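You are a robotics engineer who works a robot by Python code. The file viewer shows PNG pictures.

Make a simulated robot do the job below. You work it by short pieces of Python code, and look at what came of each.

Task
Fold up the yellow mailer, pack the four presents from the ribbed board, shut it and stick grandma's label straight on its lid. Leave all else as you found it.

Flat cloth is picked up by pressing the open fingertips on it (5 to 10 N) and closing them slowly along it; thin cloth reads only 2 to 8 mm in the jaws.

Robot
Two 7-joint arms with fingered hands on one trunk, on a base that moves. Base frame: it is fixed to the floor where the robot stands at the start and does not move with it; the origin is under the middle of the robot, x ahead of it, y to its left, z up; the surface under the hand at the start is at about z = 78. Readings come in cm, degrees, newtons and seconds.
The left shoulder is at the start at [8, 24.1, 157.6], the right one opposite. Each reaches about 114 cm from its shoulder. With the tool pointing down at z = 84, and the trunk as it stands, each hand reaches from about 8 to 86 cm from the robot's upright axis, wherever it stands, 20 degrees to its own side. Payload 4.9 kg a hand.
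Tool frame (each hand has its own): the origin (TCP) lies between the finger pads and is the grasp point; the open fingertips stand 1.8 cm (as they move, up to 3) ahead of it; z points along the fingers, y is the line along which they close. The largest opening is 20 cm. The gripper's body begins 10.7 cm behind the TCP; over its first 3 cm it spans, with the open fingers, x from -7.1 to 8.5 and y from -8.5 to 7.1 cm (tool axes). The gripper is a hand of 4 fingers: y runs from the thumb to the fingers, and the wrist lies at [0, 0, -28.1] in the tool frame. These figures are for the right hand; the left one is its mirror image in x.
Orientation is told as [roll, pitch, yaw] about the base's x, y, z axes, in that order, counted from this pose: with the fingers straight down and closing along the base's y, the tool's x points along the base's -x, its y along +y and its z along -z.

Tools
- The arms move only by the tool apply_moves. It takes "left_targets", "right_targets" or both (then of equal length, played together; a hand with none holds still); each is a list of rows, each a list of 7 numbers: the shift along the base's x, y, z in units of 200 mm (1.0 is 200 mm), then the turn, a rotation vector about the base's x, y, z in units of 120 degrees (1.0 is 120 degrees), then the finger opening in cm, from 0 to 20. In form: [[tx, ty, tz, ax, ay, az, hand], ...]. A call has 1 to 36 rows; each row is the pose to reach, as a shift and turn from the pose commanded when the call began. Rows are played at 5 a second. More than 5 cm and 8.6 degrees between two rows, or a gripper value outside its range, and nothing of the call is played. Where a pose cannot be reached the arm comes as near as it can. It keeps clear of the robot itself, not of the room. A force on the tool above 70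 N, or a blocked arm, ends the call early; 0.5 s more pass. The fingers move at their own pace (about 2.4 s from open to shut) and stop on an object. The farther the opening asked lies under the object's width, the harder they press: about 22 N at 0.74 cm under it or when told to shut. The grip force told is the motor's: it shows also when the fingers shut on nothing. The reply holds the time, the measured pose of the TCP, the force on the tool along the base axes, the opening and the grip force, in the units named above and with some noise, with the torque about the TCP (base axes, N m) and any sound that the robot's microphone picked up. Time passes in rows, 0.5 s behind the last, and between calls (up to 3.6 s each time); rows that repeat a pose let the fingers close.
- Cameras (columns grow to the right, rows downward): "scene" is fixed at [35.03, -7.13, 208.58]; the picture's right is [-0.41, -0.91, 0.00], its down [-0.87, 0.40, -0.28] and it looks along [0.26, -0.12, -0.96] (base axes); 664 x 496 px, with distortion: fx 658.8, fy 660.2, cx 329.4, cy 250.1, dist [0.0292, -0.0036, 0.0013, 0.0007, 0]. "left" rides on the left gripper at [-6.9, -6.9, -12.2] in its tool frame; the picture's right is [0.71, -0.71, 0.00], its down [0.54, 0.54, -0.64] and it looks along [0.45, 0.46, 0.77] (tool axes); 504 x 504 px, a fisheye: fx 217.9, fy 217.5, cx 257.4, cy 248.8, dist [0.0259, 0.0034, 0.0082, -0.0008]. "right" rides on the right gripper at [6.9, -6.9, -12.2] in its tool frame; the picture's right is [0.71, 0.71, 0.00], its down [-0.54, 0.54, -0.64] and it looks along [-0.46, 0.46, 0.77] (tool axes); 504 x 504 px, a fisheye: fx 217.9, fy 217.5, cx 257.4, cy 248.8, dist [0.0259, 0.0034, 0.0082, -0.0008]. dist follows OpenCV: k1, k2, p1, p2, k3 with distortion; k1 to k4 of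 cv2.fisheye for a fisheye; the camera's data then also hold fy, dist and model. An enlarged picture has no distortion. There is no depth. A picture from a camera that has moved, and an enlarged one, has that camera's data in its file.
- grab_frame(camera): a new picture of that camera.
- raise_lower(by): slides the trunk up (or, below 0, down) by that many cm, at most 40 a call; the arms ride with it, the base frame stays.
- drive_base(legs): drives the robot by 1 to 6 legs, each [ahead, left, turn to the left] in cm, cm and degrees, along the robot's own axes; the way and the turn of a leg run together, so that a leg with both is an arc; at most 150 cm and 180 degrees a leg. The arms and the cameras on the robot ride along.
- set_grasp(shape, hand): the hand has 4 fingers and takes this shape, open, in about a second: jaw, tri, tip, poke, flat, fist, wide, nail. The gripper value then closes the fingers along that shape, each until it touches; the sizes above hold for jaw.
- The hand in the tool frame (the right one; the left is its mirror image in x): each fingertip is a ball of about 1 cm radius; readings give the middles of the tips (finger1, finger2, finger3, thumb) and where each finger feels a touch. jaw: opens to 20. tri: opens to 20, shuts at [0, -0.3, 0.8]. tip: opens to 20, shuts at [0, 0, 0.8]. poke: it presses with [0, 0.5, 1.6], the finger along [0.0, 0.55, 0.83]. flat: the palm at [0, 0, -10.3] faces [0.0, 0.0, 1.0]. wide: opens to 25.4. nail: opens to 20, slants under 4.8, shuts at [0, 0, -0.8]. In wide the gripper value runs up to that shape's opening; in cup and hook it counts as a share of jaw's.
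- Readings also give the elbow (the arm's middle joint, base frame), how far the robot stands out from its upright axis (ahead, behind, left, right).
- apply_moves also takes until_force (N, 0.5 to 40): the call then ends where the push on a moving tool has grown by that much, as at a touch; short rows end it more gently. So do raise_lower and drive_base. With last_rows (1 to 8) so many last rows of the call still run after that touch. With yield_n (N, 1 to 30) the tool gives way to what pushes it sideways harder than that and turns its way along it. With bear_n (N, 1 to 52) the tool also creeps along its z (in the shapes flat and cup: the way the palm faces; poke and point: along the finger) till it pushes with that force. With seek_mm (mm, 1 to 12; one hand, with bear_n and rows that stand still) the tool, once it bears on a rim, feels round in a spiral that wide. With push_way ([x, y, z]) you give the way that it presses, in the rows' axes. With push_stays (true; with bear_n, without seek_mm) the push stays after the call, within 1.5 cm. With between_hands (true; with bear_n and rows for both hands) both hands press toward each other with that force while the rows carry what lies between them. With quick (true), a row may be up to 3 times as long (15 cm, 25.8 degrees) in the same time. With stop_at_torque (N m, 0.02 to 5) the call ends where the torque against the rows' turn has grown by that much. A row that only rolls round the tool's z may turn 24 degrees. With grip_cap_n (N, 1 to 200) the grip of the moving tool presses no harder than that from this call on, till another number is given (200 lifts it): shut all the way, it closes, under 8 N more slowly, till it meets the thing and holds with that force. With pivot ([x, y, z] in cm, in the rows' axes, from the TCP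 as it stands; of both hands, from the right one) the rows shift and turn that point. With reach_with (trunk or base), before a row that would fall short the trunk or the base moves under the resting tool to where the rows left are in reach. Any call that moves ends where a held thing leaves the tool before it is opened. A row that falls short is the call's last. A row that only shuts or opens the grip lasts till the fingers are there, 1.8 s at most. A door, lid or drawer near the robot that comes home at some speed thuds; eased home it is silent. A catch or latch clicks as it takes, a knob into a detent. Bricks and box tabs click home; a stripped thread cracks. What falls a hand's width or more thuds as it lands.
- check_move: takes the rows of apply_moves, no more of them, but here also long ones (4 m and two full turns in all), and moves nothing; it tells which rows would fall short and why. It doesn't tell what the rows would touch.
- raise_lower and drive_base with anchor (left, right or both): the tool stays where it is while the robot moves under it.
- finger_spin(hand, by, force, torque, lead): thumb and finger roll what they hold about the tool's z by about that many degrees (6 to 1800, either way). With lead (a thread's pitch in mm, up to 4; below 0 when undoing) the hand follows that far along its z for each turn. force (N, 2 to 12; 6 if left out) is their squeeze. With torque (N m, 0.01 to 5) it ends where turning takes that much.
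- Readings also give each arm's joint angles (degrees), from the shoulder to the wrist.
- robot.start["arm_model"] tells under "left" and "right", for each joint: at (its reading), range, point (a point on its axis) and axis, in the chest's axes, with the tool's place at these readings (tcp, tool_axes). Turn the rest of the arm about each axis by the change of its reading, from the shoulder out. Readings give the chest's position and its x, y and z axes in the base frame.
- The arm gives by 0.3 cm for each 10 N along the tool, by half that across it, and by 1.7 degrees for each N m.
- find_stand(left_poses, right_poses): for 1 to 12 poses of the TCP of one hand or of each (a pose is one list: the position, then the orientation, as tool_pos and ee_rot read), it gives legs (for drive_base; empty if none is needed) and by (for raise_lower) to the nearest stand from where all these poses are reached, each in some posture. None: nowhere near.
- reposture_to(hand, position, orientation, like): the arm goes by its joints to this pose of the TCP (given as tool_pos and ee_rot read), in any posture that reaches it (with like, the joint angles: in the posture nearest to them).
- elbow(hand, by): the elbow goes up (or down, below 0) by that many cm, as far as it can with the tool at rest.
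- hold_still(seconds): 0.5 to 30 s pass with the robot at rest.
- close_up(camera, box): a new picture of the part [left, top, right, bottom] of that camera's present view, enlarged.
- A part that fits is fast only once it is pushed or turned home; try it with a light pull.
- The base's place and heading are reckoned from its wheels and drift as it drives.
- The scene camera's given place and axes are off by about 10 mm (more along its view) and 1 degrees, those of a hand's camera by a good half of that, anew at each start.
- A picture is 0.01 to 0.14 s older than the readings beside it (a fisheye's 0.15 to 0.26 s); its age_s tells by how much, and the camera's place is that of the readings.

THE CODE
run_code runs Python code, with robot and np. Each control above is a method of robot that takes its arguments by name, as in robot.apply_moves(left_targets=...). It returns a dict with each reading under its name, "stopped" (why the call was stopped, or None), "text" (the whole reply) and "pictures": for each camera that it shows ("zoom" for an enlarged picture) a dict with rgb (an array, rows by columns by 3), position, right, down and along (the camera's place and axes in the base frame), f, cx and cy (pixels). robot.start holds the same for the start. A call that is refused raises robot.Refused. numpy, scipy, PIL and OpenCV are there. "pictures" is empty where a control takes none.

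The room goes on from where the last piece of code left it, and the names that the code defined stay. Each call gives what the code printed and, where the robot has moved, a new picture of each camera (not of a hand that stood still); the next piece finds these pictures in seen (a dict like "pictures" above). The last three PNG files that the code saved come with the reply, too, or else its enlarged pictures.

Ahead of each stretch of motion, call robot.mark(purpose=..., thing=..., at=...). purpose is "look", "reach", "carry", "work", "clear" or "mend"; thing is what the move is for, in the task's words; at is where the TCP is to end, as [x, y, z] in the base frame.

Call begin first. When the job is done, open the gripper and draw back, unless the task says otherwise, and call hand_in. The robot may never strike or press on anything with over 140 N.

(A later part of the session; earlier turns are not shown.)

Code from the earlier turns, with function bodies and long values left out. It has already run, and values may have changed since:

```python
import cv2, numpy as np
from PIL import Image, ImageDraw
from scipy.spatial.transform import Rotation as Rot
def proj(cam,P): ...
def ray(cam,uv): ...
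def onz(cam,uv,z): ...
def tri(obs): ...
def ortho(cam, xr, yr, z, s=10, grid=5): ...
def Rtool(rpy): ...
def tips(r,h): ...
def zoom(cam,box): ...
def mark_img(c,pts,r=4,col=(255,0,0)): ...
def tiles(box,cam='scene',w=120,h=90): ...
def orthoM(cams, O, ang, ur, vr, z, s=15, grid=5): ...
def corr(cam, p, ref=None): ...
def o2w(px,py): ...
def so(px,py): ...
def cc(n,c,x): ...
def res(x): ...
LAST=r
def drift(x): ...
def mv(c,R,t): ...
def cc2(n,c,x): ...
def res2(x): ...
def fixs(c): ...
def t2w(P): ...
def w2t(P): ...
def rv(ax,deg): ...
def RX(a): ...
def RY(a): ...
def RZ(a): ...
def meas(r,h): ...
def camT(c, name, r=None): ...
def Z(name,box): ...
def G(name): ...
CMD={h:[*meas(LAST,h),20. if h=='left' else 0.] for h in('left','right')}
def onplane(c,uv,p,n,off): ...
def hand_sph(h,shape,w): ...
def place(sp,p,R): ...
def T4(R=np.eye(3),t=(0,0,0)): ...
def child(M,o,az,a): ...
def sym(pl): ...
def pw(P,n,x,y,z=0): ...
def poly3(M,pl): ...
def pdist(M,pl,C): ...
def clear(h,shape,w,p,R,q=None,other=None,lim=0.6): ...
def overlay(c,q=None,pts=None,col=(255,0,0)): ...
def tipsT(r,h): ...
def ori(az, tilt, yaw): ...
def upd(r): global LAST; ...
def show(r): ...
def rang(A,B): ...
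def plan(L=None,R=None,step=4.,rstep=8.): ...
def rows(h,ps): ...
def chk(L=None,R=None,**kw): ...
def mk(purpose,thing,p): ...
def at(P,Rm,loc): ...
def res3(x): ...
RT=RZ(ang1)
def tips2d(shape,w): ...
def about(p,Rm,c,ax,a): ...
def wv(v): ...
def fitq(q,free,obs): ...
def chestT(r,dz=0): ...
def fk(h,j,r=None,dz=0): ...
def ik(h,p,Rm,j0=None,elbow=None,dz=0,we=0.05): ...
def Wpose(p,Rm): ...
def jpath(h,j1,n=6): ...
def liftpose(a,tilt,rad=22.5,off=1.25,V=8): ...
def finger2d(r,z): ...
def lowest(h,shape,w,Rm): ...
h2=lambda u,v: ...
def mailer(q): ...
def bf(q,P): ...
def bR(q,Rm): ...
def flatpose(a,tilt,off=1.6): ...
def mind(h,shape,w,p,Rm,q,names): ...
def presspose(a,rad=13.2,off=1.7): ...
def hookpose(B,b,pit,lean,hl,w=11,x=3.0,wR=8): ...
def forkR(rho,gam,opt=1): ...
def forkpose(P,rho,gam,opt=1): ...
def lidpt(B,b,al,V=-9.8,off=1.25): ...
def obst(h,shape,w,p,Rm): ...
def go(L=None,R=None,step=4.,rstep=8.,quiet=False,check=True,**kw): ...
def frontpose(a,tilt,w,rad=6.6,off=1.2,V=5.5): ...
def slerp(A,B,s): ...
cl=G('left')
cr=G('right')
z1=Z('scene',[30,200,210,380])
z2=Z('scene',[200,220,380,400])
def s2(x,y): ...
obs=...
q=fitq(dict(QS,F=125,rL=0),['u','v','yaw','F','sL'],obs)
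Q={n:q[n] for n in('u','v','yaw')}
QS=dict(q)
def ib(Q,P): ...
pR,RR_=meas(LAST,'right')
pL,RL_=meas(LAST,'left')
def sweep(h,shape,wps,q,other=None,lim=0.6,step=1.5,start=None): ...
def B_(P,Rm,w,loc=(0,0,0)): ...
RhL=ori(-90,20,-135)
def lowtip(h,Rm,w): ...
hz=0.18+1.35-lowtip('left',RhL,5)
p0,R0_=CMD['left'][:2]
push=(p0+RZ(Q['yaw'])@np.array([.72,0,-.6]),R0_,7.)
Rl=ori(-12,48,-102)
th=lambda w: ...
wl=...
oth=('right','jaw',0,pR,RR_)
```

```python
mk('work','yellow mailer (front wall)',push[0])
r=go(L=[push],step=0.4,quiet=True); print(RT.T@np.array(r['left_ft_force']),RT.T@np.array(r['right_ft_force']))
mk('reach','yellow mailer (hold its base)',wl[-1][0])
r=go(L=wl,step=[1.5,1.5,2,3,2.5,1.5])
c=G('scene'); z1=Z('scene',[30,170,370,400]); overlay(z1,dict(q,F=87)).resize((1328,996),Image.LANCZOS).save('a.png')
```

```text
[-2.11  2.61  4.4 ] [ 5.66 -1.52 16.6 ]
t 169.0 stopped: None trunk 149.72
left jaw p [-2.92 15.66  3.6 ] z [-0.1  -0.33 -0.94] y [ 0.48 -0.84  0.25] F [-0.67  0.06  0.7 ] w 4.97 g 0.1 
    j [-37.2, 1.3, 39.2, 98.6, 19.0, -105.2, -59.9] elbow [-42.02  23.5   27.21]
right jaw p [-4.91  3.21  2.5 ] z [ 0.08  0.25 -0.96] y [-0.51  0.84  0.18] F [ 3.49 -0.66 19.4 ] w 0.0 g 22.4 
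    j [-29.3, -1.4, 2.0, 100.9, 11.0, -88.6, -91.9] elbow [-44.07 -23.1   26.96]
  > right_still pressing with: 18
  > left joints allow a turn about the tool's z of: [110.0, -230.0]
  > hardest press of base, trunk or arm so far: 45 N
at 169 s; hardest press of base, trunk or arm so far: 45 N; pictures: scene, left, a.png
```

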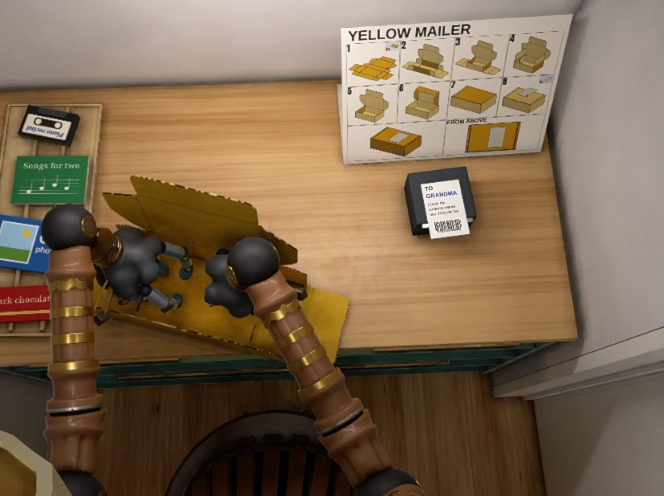

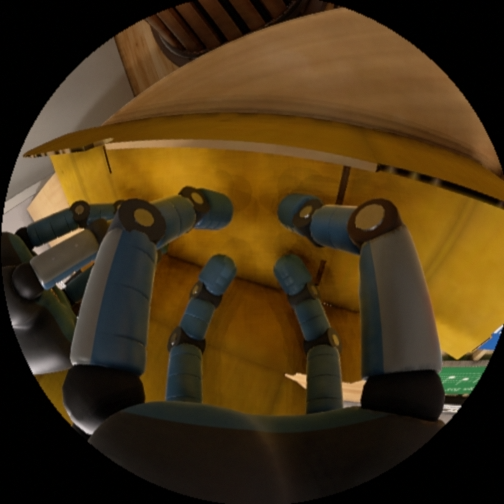

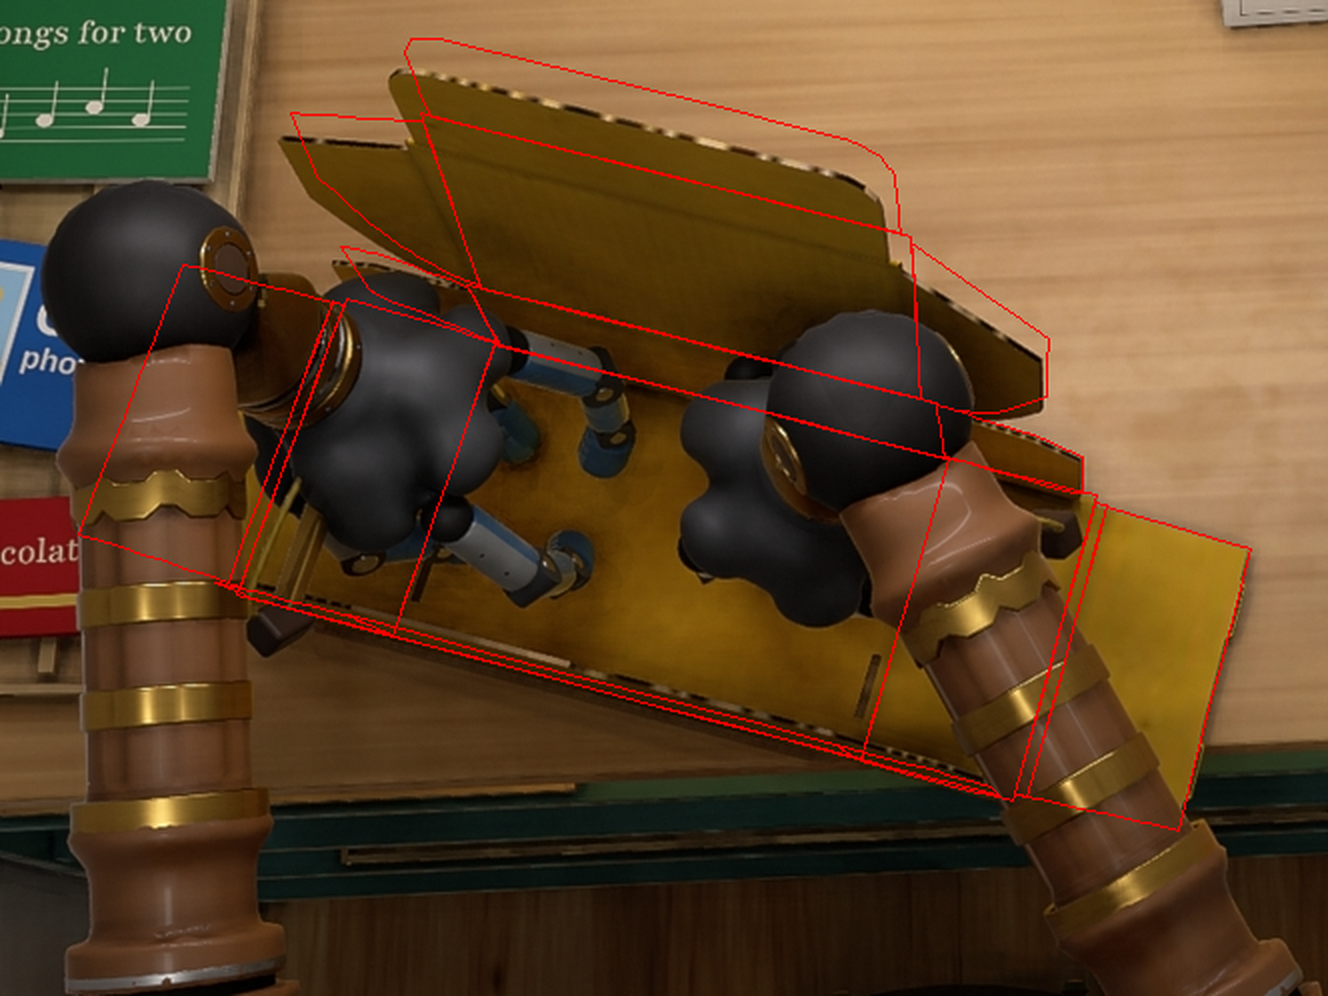

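```python
p,Rm,w=wl[-1]; p=p-[0,0,.3]
mk('work','yellow mailer (hold its base)',p)
r=go(L=[(p,Rm,5)]*4,bear_n=18,push_way=[0,0,-1],push_stays=True)
print(ib(Q,tipsT(r,'left')))
cl=G('left'); cr=G('right'); q=dict(q,F=93,lid=-2)
overlay(cl,q).resize((1008,1008),Image.LANCZOS).save('a.png'); overlay(cr,q).resize((1008,1008),Image.LANCZOS).save('b.png')
```

```text
t 170.3 stopped: None trunk 149.62
left jaw p [-3.07 15.91  2.87] z [-0.1  -0.32 -0.94] y [ 0.48 -0.85  0.23] F [-2.19  1.72 19.2 ] w 5.06 g 0.0 
    j [-37.1, 1.3, 38.9, 97.9, 18.0, -104.8, -60.1] elbow [-41.87  23.38  26.87]
right jaw p [-4.93  3.21  2.49] z [ 0.08  0.25 -0.96] y [-0.51  0.84  0.18] F [ 4.85 -0.01 17.9 ] w 0.0 g 22.0 
    j [-29.3, -1.3, 2.0, 100.7, 11.0, -88.4, -91.9] elbow [-44.09 -22.78  26.99]
  > left_mean force: [-1.23, 2.58, 17.11]
  > left_still pressing with: 18
  > left_touch: [-, -, [3.06, -0.35, 1.78], [0.57, -3.27, 1.78]]
  > right_mean force: [4.79, -2.11, 17.99]
  > right_still pressing with: 18
  > left joints allow a turn about the tool's z of: [110.0, -230.0]
  > hardest press of base, trunk or arm so far: 45 N
[[-2.09  4.47  2.96]
 [ 2.75  4.52  2.91]
 [ 2.72  9.05  1.39]
 [-1.95  9.04  1.44]]
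at 170 s; hardest press of base, trunk or arm so far: 45 N; pictures: scene, left, a.png, b.png
```

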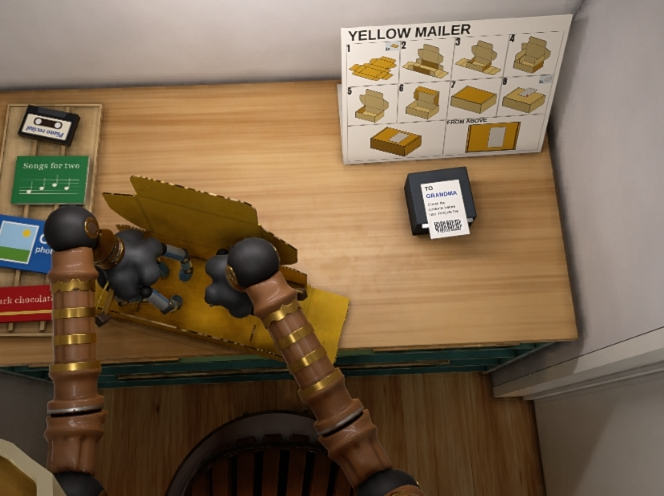

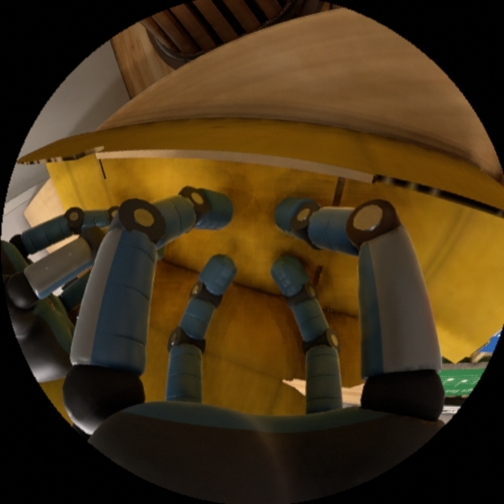

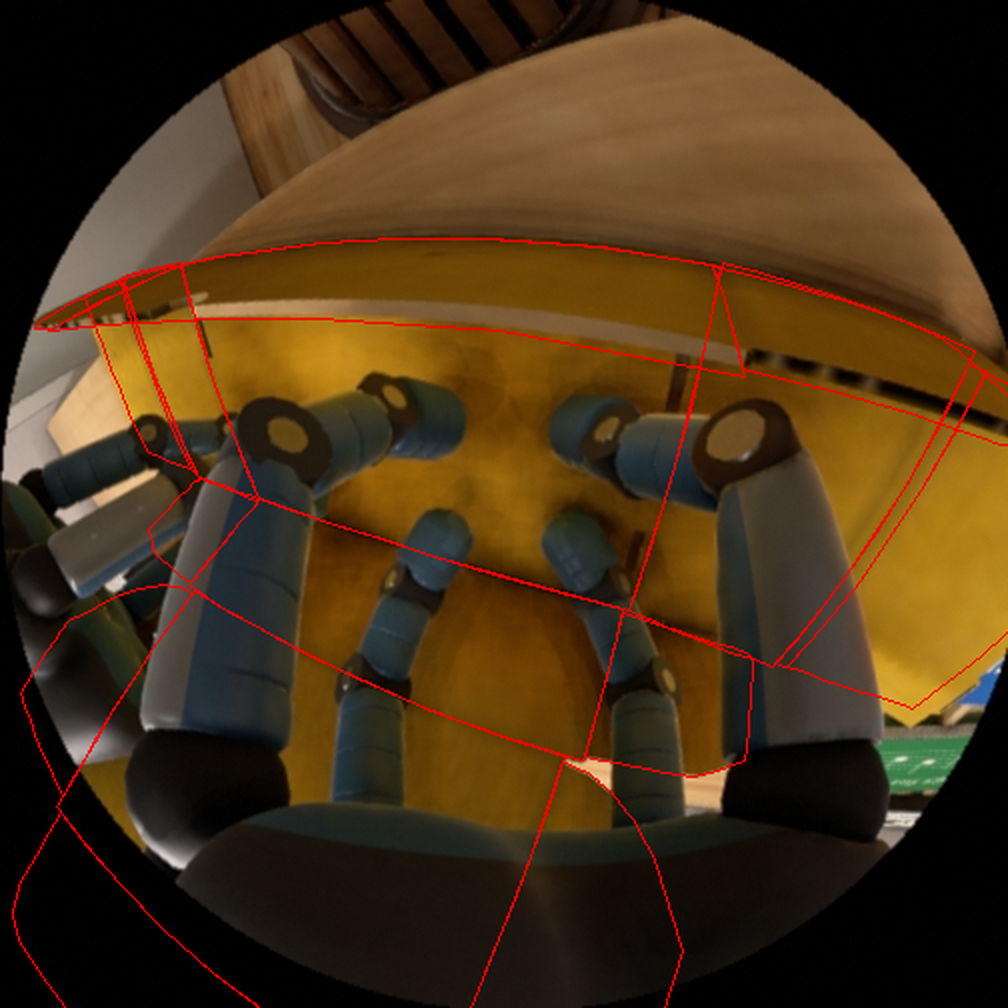

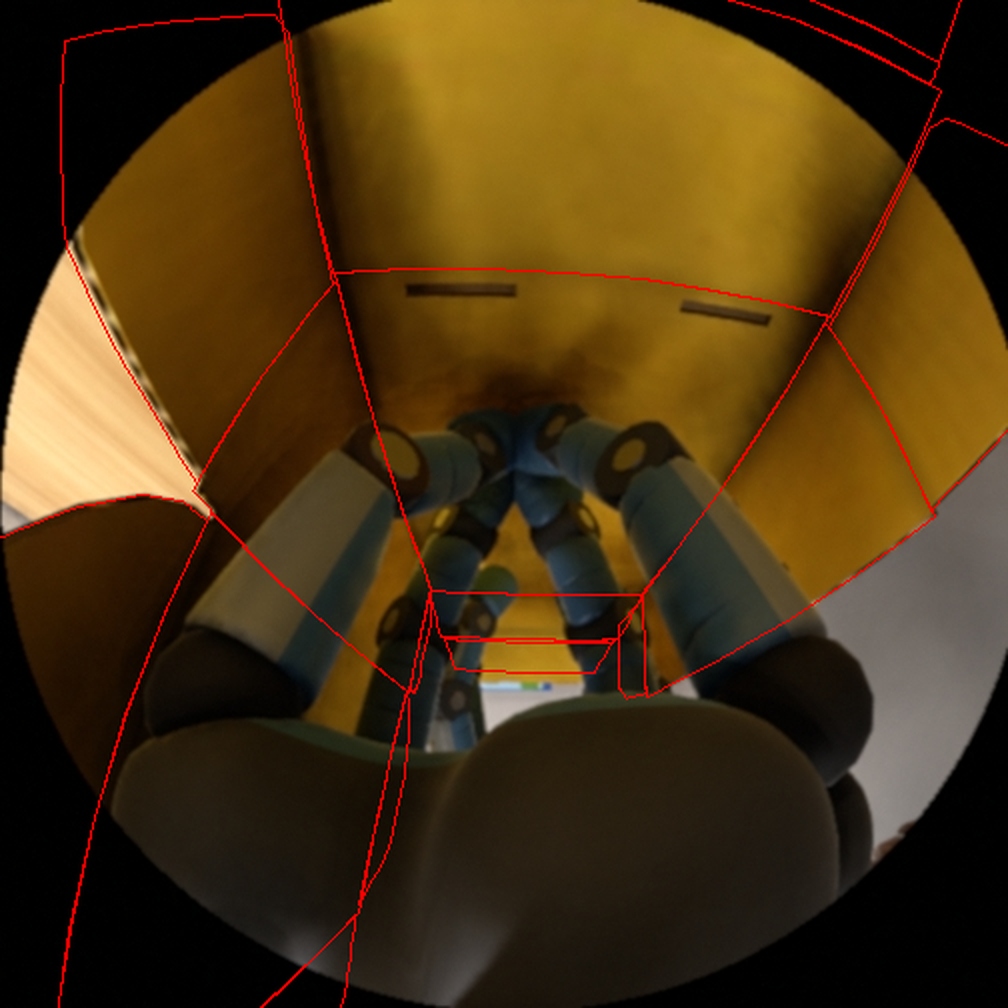

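```python
def earpose(sd,V,hz,tilt,w,U=0.):
    s=1 if sd=='L' else -1
    Rm=ori(-90*s,tilt,0 if sd=='R' else -180)
    return B_([U,s*V,hz],Rm,w,(0,0,.8))
def earsim(h,sd,wps,q0,other=None,step=1.0,push=('f1','f3')):
    sv=list(CMD[h]); CMD[h]=list(wps[0]); pl=[wps[0]]
    for a,b in zip(wps[:-1],wps[1:]):
        n=max(1,int(np.ceil(max(np.linalg.norm(a[0]-b[0]),abs(a[2]-b[2])/2)/step)))
        for j in range(1,n+1): s=j/n; pl.append((a[0]*(1-s)+b[0]*s,Rot.from_rotvec(Rot.from_matrix(b[1]@a[1].T).as_rotvec()*s).as_matrix()@a[1],a[2]*(1-s)+b[2]*s))
    CMD[h]=sv; q=dict(q0)
    for p,Rm,w in pl:
        sp,nm=hand_sph(h,'jaw',w); C,r=place(sp,p,Rm); ii=[i for i,n in enumerate(nm) if n[:2] in push]; info=[]
        for e in('eF'+sd,'eB'+sd):
            while True:
                d=pdist(*mailer(q)[e],C[ii])-r[ii]
                if d.min()>0 or q.get(e,0)>170: break
                q[e]=q.get(e,0)+1
            M=mailer(q)[e][0]; L=(C[ii][d.argmin()]-M[:3,3])@M[:3,:3]; info.append('%s %d lev %.1f h %.1f'%(e,q.get(e,0),L[0],abs(L[1])))
        cl_=[s for s in clear(h,'jaw',w,p,Rm,q,other,0.7) if not(s[:3] in('eF'+sd,'eB'+sd) and s[4:6] in push)]
        print(np.round(ib(Q,p),1),round(w,1),info,cl_)
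    return q
pL,RL_=meas(LAST,'left'); othL=('left','jaw',5,pL,RL_)
q=dict(q,F=92,B=86,lid=-2,wR=14,eBR=2,eFR=0)
we=[earpose('R',23,3.2,0,20),earpose('R',17.6,3.2,4,19),earpose('R',17.2,3.2,8,14),earpose('R',16,3.3,15,9),earpose('R',14,3.5,24,5.5),earpose('R',12,3.6,30,4.6),earpose('R',10,3.6,32,5)]
qe=earsim('right','R',we,q,othL)
```

```text
[  0. -23.   4.] 20 ['eFR 0 lev 10.9 h 7.2', 'eBR 2 lev 10.9 h 7.4'] []
[ -0.  -22.1   4. ] 19.8 ['eFR 0 lev 10.1 h 7.2', 'eBR 2 lev 10.0 h 7.4'] []
[ -0.  -21.2   4. ] 19.7 ['eFR 0 lev 9.2 h 7.3', 'eBR 2 lev 9.2 h 7.5'] []
[  0.  -20.3   4. ] 19.5 ['eFR 0 lev 8.4 h 7.3', 'eBR 2 lev 8.3 h 6.3'] []
[ -0.  -19.4   4. ] 19.3 ['eFR 0 lev 7.5 h 7.3', 'eBR 2 lev 7.4 h 6.3'] []
[  0.  -18.5   4. ] 19.2 ['eFR 0 lev 6.7 h 7.3', 'eBR 2 lev 6.6 h 7.5'] ['wR/f30 0.5', 'wR/palm 0.6']
[ -0.  -17.7   4. ] 19.0 ['eFR 0 lev 5.8 h 7.3', 'eBR 2 lev 5.8 h 7.5'] ['wR/f30 -0.1', 'wR/palm 0.4']
[ -0.  -17.5   4. ] 17.3 ['eFR 0 lev 5.7 h 6.1', 'eBR 4 lev 5.6 h 6.3'] ['wR/f30 -0.0', 'wR/palm 0.4']
[  0.  -17.4   4. ] 15.7 ['eFR 4 lev 5.4 h 5.1', 'eBR 10 lev 5.5 h 6.2'] ['wR/f30 0.1', 'wR/palm 0.5']
[  0.  -17.3   4. ] 14.0 ['eFR 12 lev 5.2 h 5.1', 'eBR 17 lev 5.2 h 5.2'] ['wR/f30 0.2', 'wR/palm 0.5']
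[  0.  -16.9   4. ] 12.3 ['eFR 22 lev 4.7 h 3.2', 'eBR 26 lev 5.0 h 5.1'] ['wR/f30 0.2', 'wR/palm 0.6']
[  0.  -16.6   4. ] 10.7 ['eFR 33 lev 4.5 h 3.2', 'eBR 37 lev 4.6 h 3.1'] ['wR/f30 0.3', 'wR/palm 0.6', 'iR/thtip 0.7']
[ -0.  -16.2   4.1] 9.0 ['eFR 45 lev 4.4 h 3.3', 'eBR 48 lev 4.6 h 3.0'] ['wR/f30 0.4', 'iR/thtip 0.7']
[ -0.  -15.3   4.2] 7.2 ['eFR 63 lev 4.2 h 3.4', 'eBR 65 lev 4.5 h 3.1'] ['wR/f30 0.4', 'sR/thtip 0.7']
[ -0.  -14.3   4.2] 5.5 ['eFR 79 lev 4.4 h 3.6', 'eBR 80 lev 4.7 h 3.1'] ['wR/f30 0.3']
[ -0.  -13.4   4.3] 5.0 ['eFR 93 lev 4.3 h 3.6', 'eBR 92 lev 4.6 h 3.1'] ['eFR/f22 0.6', 'wR/f30 -0.0', 'wR/palm 0.5']
[ -0.  -12.4   4.3] 4.6 ['eFR 105 lev 4.4 h 3.7', 'eBR 104 lev 4.8 h 3.2'] ['eFR/f22 -0.1', 'eBR/f22 0.3', 'wR/f30 -0.1', 'wR/palm 0.4']
[ -0.  -11.4   4.3] 4.8 ['eFR 118 lev 4.4 h 3.7', 'eBR 116 lev 4.8 h 3.2'] ['F/f11 0.5', 'eFR/f22 0.1', 'eBR/f22 0.5', 'wR/f31 -0.4', 'wR/palm 0.2', 'sR/thtip 0.7']
[  0.  -10.4   4.3] 5.0 ['eFR 171 lev -0.3 h 7.7', 'eBR 127 lev 3.8 h 4.8'] ['base/thtip 0.7', 'F/f11 -0.1', 'B/f31 0.4', 'wR/f31 -0.5', 'wR/palm 0.2', 'sR/thtip 0.6']
at 170 s; hardest press of base, trunk or arm so far: 45 N; pictures: none, as the robot has not moved
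```

```python
def earopt(e,hz,tilts,ws,sd='R',h='right'):
    qq=dict(q,**{'eF'+sd:e,'eB'+sd:e,'F':90,'B':90}); P=mailer(qq); res=[]
    for tl in tilts:
        for w in ws:
            sp,nm=hand_sph(h,'jaw',w); ii=[i for i,n in enumerate(nm) if n[:2]=='f1']; jj=[i for i,n in enumerate(nm) if n[:2]=='f2']; kk=[i for i,n in enumerate(nm) if n[:2]=='th']
            for V in np.arange(19,6,-.1):
                p,Rm,_=earpose(sd,V,hz,tl,w); C,r=place(sp,p,Rm); d=pdist(*P['eF'+sd],C[ii])-r[ii]
                if d.min()<=0: break
            M=P['eF'+sd][0]; L=(C[ii][d.argmin()]-M[:3,3])@M[:3,:3]
            res.append((tl,w,round(V,1),round(L[0],1),round(abs(L[1]),1),round((pdist(*P['eF'+sd],C[jj])-r[jj]).min(),1),round((pdist(*P['F'],C[ii])-r[ii]).min(),1),round((C[kk,2]-r[kk]).min(),1)))
    print('e',e,'hz',hz,'tilt,w,V,lever,hcontact,inner,wall,floor'); [print('  ',tuple(map(float,x))) for x in res]
earopt(95,3.4,(10,18,26),(5,6.5,8))
earopt(108,3.4,(14,22,30),(5,6.5))
earopt(120,3.4,(22,30,38),(3.5,5))
earopt(133,3.4,(26,34,42),(2,3,4))
```

```text
e 95 hz 3.4 tilt,w,V,lever,hcontact,inner,wall,floor
   (10.0, 5.0, 12.8, 3.4, 5.2, 1.0, 0.8, 1.8)
   (10.0, 6.5, 12.9, 2.8, 5.2, 1.7, 0.6, 1.7)
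   (10.0, 8.0, 12.9, 2.2, 5.2, 2.4, 0.5, 1.5)
   (18.0, 5.0, 12.7, 4.4, 3.3, 1.0, 1.2, 1.3)
   (18.0, 6.5, 12.8, 3.6, 3.3, 1.5, 1.1, 1.1)
   (18.0, 8.0, 12.8, 2.9, 3.3, 2.1, 0.9, 0.9)
   (26.0, 5.0, 12.7, 4.4, 3.3, 0.7, 1.7, 0.9)
   (26.0, 6.5, 12.8, 3.6, 3.3, 1.2, 1.6, 0.5)
   (26.0, 8.0, 12.8, 2.9, 3.3, 1.8, 1.4, 0.2)
e 108 hz 3.4 tilt,w,V,lever,hcontact,inner,wall,floor
   (14.0, 5.0, 11.9, 3.3, 5.1, 0.4, 0.4, 1.6)
   (14.0, 6.5, 12.1, 2.6, 5.2, 0.8, 0.2, 1.4)
   (22.0, 5.0, 11.7, 4.4, 3.3, 0.4, 0.7, 1.1)
   (22.0, 6.5, 12.0, 3.5, 3.3, 0.7, 0.6, 0.8)
   (30.0, 5.0, 11.7, 4.4, 3.3, 0.1, 1.1, 0.7)
   (30.0, 6.5, 12.0, 3.5, 3.3, 0.4, 1.2, 0.3)
e 120 hz 3.4 tilt,w,V,lever,hcontact,inner,wall,floor
   (22.0, 3.5, 10.7, 1.6, 7.7, 0.2, 0.3, 1.4)
   (22.0, 5.0, 10.9, 1.0, 7.8, 0.4, 0.2, 1.1)
   (30.0, 3.5, 10.3, 4.1, 4.9, 0.3, 0.3, 1.0)
   (30.0, 5.0, 10.7, 4.5, 3.3, 0.4, 0.4, 0.7)
   (38.0, 3.5, 10.3, 5.4, 3.3, 0.3, 0.8, 0.7)
   (38.0, 5.0, 10.7, 4.5, 3.3, 0.3, 0.8, 0.2)
e 133 hz 3.4 tilt,w,V,lever,hcontact,inner,wall,floor
   (26.0, 2.0, 9.4, 2.4, 7.5, 1.1, 0.6, 1.5)
   (26.0, 3.0, 9.8, 1.8, 7.5, 1.1, 0.2, 1.3)
   (26.0, 4.0, 10.1, 1.3, 7.6, 1.2, 0.0, 1.1)
   (34.0, 2.0, 8.9, 1.4, 8.0, 1.1, 0.5, 1.3)
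   (34.0, 3.0, 9.2, 0.9, 8.0, 1.2, 0.1, 1.0)
   (34.0, 4.0, 9.6, 0.3, 8.1, 1.3, -0.0, 0.7)
   (42.0, 2.0, 8.4, 1.3, 7.5, 1.2, 0.5, 1.1)
   (42.0, 3.0, 8.8, 0.7, 7.5, 1.3, 0.2, 0.7)
   (42.0, 4.0, 9.1, 0.2, 7.6, 1.3, -0.0, 0.4)
at 170 s; hardest press of base, trunk or arm so far: 45 N; pictures: none, as the robot has not moved
```

```python
we=[earpose('R',22.5,3.2,0,20),earpose('R',17.8,3.2,4,19),earpose('R',17.3,3.2,7,14),earpose('R',16.1,3.3,12,9),earpose('R',14.2,3.3,16,6.4),earpose('R',12.8,3.4,19,6),earpose('R',11.8,3.5,23,5.5),earpose('R',10.4,3.8,31,4),earpose('R',9.0,4.0,37,2.6)]
qe=earsim('right','R',we[3:],dict(q,eFR=30,eBR=30),othL,step=.7)
wi=[B_([1.6,-6.5,7],ori(90,15,45),0),B_([0,-11.5,12],ori(90,10,32),3),B_([-1.5,-23,11.5],ori(90,2,8),12),B_([-.3,-24,7.5],ori(0,0,0),20),we[0]]
sweep('right','jaw',wi,q,othL,lim=1.0)
chk(R=wi+we[1:])
for x in (we[0],we[-1]): print(ik('right',*x[:2]))
```

```text
[  0.  -16.3   4.1] 9 ['eFR 44 lev 4.5 h 3.3', 'eBR 47 lev 4.7 h 3.0'] ['wR/f30 0.1', 'wR/palm 0.5']
[ -0.  -15.7   4.1] 8.1 ['eFR 54 lev 4.2 h 3.3', 'eBR 57 lev 4.5 h 3.0'] ['wR/f30 -0.0', 'wR/palm 0.4']
[ -0.  -15.    4.1] 7.3 ['eFR 65 lev 4.1 h 3.3', 'eBR 66 lev 4.4 h 3.0'] ['wR/f30 -0.3', 'wR/palm 0.3']
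[  0.  -14.4   4.1] 6.4 ['eFR 75 lev 4.1 h 3.3', 'eBR 76 lev 4.4 h 2.9'] ['wR/f30 -0.5', 'wR/palm 0.3']
[  0.  -13.7   4.1] 6.2 ['eFR 85 lev 3.9 h 3.4', 'eBR 86 lev 4.2 h 3.0'] ['wR/f30 -0.6', 'wR/palm 0.3']
[  0.  -13.1   4.2] 6.0 ['eFR 96 lev 3.7 h 3.4', 'eBR 95 lev 4.1 h 3.0'] ['wR/f31 -0.6', 'wR/palm 0.3']
[ -0.  -12.6   4.2] 5.8 ['eFR 103 lev 3.8 h 3.5', 'eBR 102 lev 4.2 h 3.1'] ['eFR/f22 0.6', 'wR/f31 -0.7', 'wR/palm 0.3']
[  0.  -12.1   4.2] 5.5 ['eFR 110 lev 3.9 h 3.6', 'eBR 108 lev 4.3 h 3.1'] ['F/f11 0.5', 'eFR/f22 0.2', 'eBR/f22 0.6', 'wR/f31 -0.7', 'wR/palm 0.3']
[  0.  -11.5   4.4] 4.8 ['eFR 117 lev 3.1 h 5.3', 'eBR 115 lev 4.8 h 3.2'] ['F/f11 0.4', 'eFR/f22 0.1', 'eBR/f22 0.5', 'wR/f31 -0.5', 'wR/palm 0.2']
[ -0.  -10.8   4.5] 4.0 ['eFR 123 lev 3.6 h 5.4', 'eBR 120 lev 5.3 h 3.4'] ['F/f11 0.3', 'eFR/f22 0.3', 'wR/f31 -0.2', 'wR/palm 0.2']
[ -0.  -10.1   4.6] 3.3 ['eFR 129 lev 1.3 h 7.8', 'eBR 124 lev 4.6 h 5.0'] ['F/f11 0.2', 'wR/f31 0.1', 'wR/palm 0.2']
[-0.  -9.5  4.6] 2.6 ['eFR 137 lev 1.7 h 7.7', 'eBR 128 lev 5.1 h 5.0'] ['F/f11 0.2', 'wR/f31 0.5', 'wR/palm 0.1']
0 [-5.8  2.5  7. ] 0 ['lid/palm 0.5', 'wR/palm 0.6']
1 [-8.8 -1.8 12. ] 3 []
2 [-13.7 -12.3  11.5] 12 ['wR/f31 -0.5']
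3 [-12.8 -13.6   7.5] 20 []
4 [-12.1 -12.3   4. ] 20 []
every row is in reach
right fingertips at the last pose, as now bent (base frame): [[63.7, -2.6, 81.7], [64.8, -2.5, 82.1], [65.2, -3.7, 81.6], [63.9, -3.7, 81.2]]
(array([ -22.24,  -10.71,    2.93,  113.29,    0.66, -102.74,  -53.34]), np.float64(0.00011048289677811993), array([-50.92, -26.  ,  27.  ]))
(array([-17.35, -13.86,   2.93, 109.08,  32.61, -76.11, -60.71]), np.float64(8.585369659012292e-05), array([-53.4 , -26.4 ,  27.29]))
at 170 s; hardest press of base, trunk or arm so far: 45 N; pictures: scene
```

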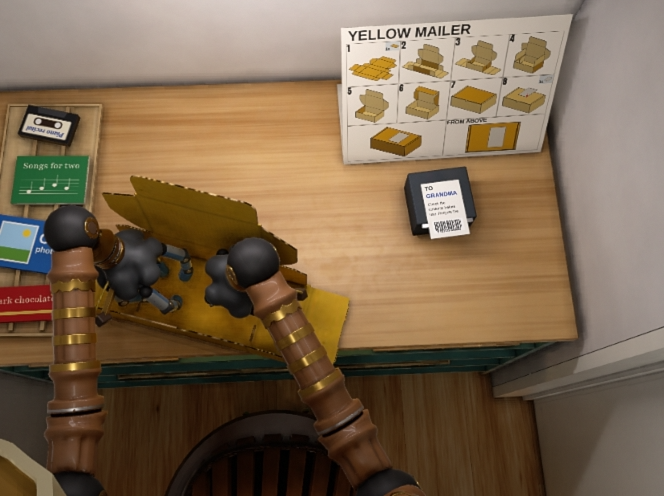

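```python
we[0]=earpose('R',23,3.2,0,20,U=-.3)
wi=[B_([1.2,-6.5,7],ori(90,15,45),0),B_([-.8,-11.5,12],ori(90,10,32),3),B_([-3,-22,11.5],ori(90,2,10),11),B_([-1,-24.5,7.5],ori(0,0,1),20),we[0]]
sweep('right','jaw',wi,q,othL,lim=1.0)
mk('reach','yellow mailer (right ears)',we[0][0])
r=go(R=wi,step=[2.5,2.5,3,1.5,1.5])
cr=G('right'); z1=Z('scene',[160,190,400,370]); overlay(z1,q).resize((1328,996),Image.LANCZOS).save('a.png'); overlay(cr,q).resize((1008,1008),Image.LANCZOS).save('b.png')
```

```text
0 [-6.2  2.6  7. ] 0 ['lid/palm 0.6', 'wR/palm 0.7']
1 [-9.6 -1.5 12. ] 3 []
2 [-14.8 -10.9  11.5] 11 ['wR/f31 0.9']
3 [-13.6 -13.9   7.5] 20 []
4 [-12.5 -12.7   4. ] 20 []
t 174.2 stopped: None trunk 149.84
left jaw p [-3.02 15.72  2.64] z [-0.1  -0.32 -0.94] y [ 0.48 -0.85  0.24] F [ 1.5  -0.26 20.2 ] w 4.81 g 0.1 
    j [-37.0, 1.2, 38.8, 97.5, 18.2, -104.2, -60.4] elbow [-41.82  23.36  26.94]
right jaw p [-12.96 -12.69   3.57] z [-0.01  0.01 -1.  ] y [0.29 0.96 0.  ] F [0.71 0.39 0.4 ] w 15.92 g 0.0 
    j [-22.6, -12.2, 3.3, 114.1, 1.3, -102.4, -53.3] elbow [-51.66 -26.65  27.22]
  > left_still pressing with: 18
  > left_touch: [-, -, [2.47, -0.68, 1.55], [0.59, -2.67, 1.61]]
  > right joints allow a turn about the tool's z of: [230.0, -120.0]
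  > hardest press of base, trunk or arm so far: 45 N
at 174 s; hardest press of base, trunk or arm so far: 45 N; pictures: scene, right, a.png, b.png
```

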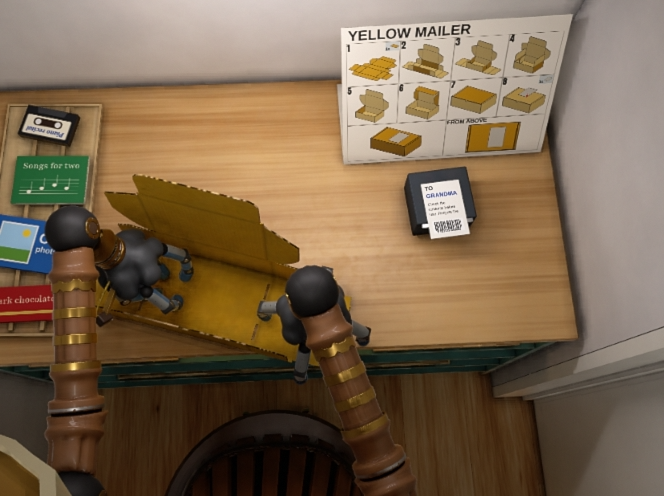

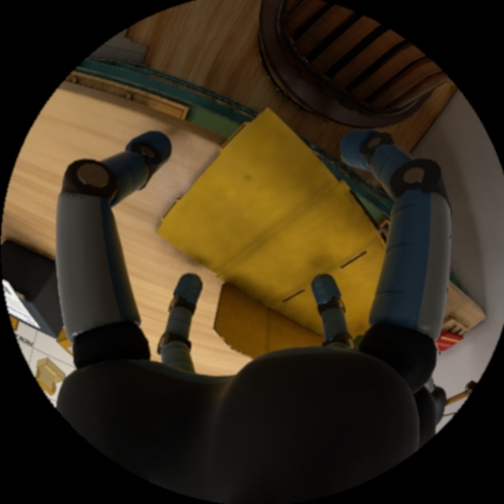

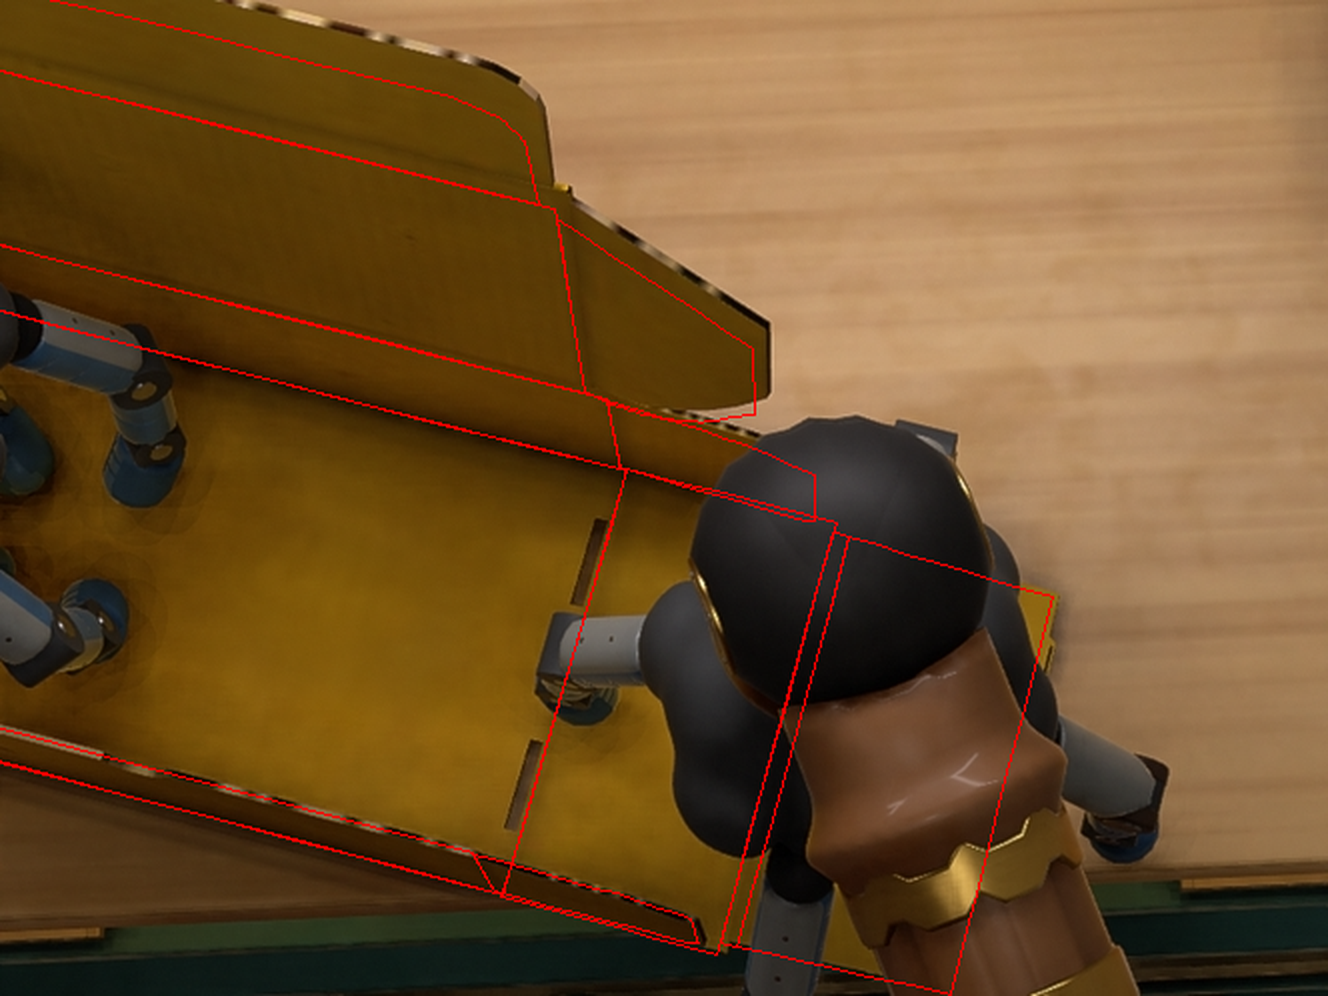

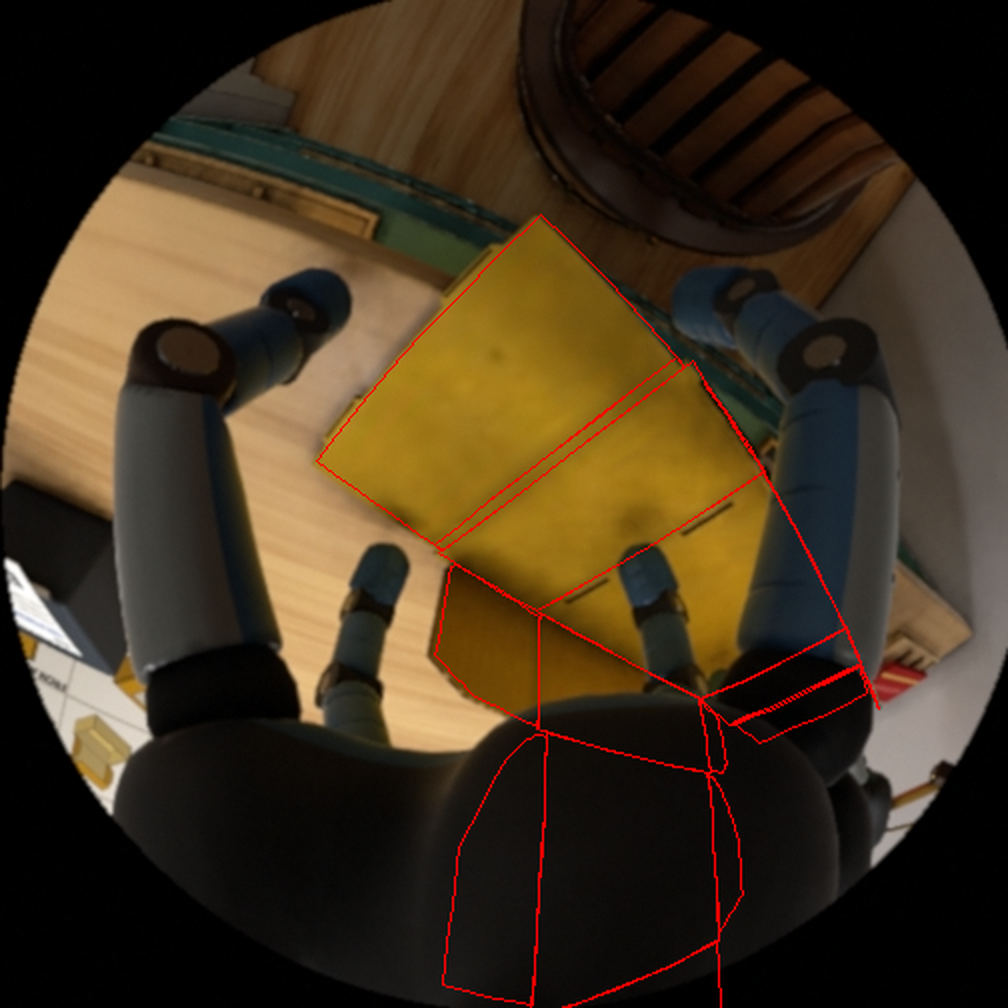

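```python
WSTEP=0.9
def plan(L=None,R=None,step=4.,rstep=8.):
    W={h:[tuple(CMD[h])]+[(np.array(p,float),Rm,w) for p,Rm,w in x] for h,x in(('left',L),('right',R)) if x}
    n=len(next(iter(W.values())))-1; out={h:[] for h in W}
    st=step if np.iterable(step) else [step]*n
    for i in range(n):
        m=max(1,*[int(np.ceil(max(np.linalg.norm(w[i+1][0]-w[i][0])/st[i],rang(w[i][1],w[i+1][1])/rstep,abs(w[i+1][2]-w[i][2])/WSTEP)-1e-6)) for w in W.values()])
        for h,w in W.items():
            dr=Rot.from_matrix(w[i+1][1]@w[i][1].T).as_rotvec()
            for j in range(1,m+1):
                s=j/m; out[h].append((w[i][0]*(1-s)+w[i+1][0]*s,Rot.from_rotvec(dr*s).as_matrix()@w[i][1],w[i][2]*(1-s)+w[i+1][2]*s))
    return out
def chk(L=None,R=None,**kw):
    global WSTEP; sv=WSTEP; WSTEP=100
    try: pl=plan(L,R,step=kw.get('step',8),rstep=kw.get('rstep',20))
    finally: WSTEP=sv
    r=robot.check_move(**{h+'_targets':rows(h,ps) for h,ps in pl.items()}); print(r['text'].split('\n')[0] if 'every row is in reach' in r['text'] else r['text'])
cr=G('right'); Image.fromarray(cr['rgb']).save('c.png')
g=robot.grab_frame(camera='right'); print({k_:v for k_,v in g.items() if k_ not in('pictures',)})
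```

```text
{'stopped': None, 'text': 'taken', 'taken': ''}
at 175 s; hardest press of base, trunk or arm so far: 45 N; pictures: c.png
```

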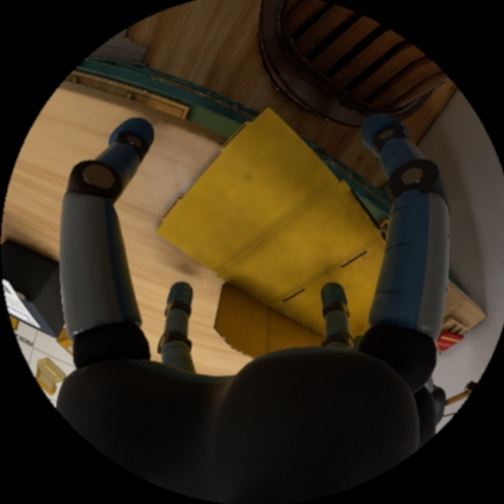

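```python
WSTEP=0.75
mk('work','yellow mailer (right ears)',we[4][0])
r=go(R=we[1:5],step=[1.8,1,1,1],until_force=15)
print(r['text'][:0]); print(ib(Q,tipsT(r,'right')), r.get('right_touch'))
cr=G('right'); qq=dict(q,eFR=75,eBR=75); overlay(cr,qq).resize((1008,1008),Image.LANCZOS).save('b.png')
z1=Z('scene',[160,190,400,370]); overlay(z1,qq).resize((1328,996),Image.LANCZOS).save('a.png')
```

```text
t 180.9 stopped: None trunk 149.82
left jaw p [-3.   15.82  3.08] z [-0.1  -0.31 -0.94] y [ 0.48 -0.85  0.23] F [-0.98  1.12 18.8 ] w 5.04 g 0.1 
    j [-37.0, 1.3, 38.7, 98.1, 18.0, -104.8, -60.1] elbow [-41.64  23.34  27.3 ]
right jaw p [-9.52 -4.83  4.26] z [ 0.09  0.27 -0.96] y [0.29 0.91 0.29] F [-2.42 -3.11  1.1 ] w 9.05 g 21.7 
    j [-21.2, -11.4, 1.8, 112.6, 13.3, -90.8, -51.2] elbow [-51.21 -26.19  27.07]
  > left_still pressing with: 18
  > left_touch: [-, -, [3.27, -0.64, 1.9], [0.57, -3.52, 1.79]]
  > right_touch: [[7.07, -0.08, 1.07], -, [-7.46, 0.17, 0.99], -]
  > right joints allow a turn about the tool's z of: [230.0, -120.0]
  > hardest press of base, trunk or arm so far: 45 N

[[ -7.59 -14.33   3.39]
 [  0.32 -11.24   4.72]
 [  8.49 -14.65   3.39]
 [  0.22 -17.66   2.85]] [[7.07, -0.08, 1.07], None, [-7.46, 0.17, 0.99], None]
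at 181 s; hardest press of base, trunk or arm so far: 45 N; pictures: scene, right, left, b.png, a.png
```

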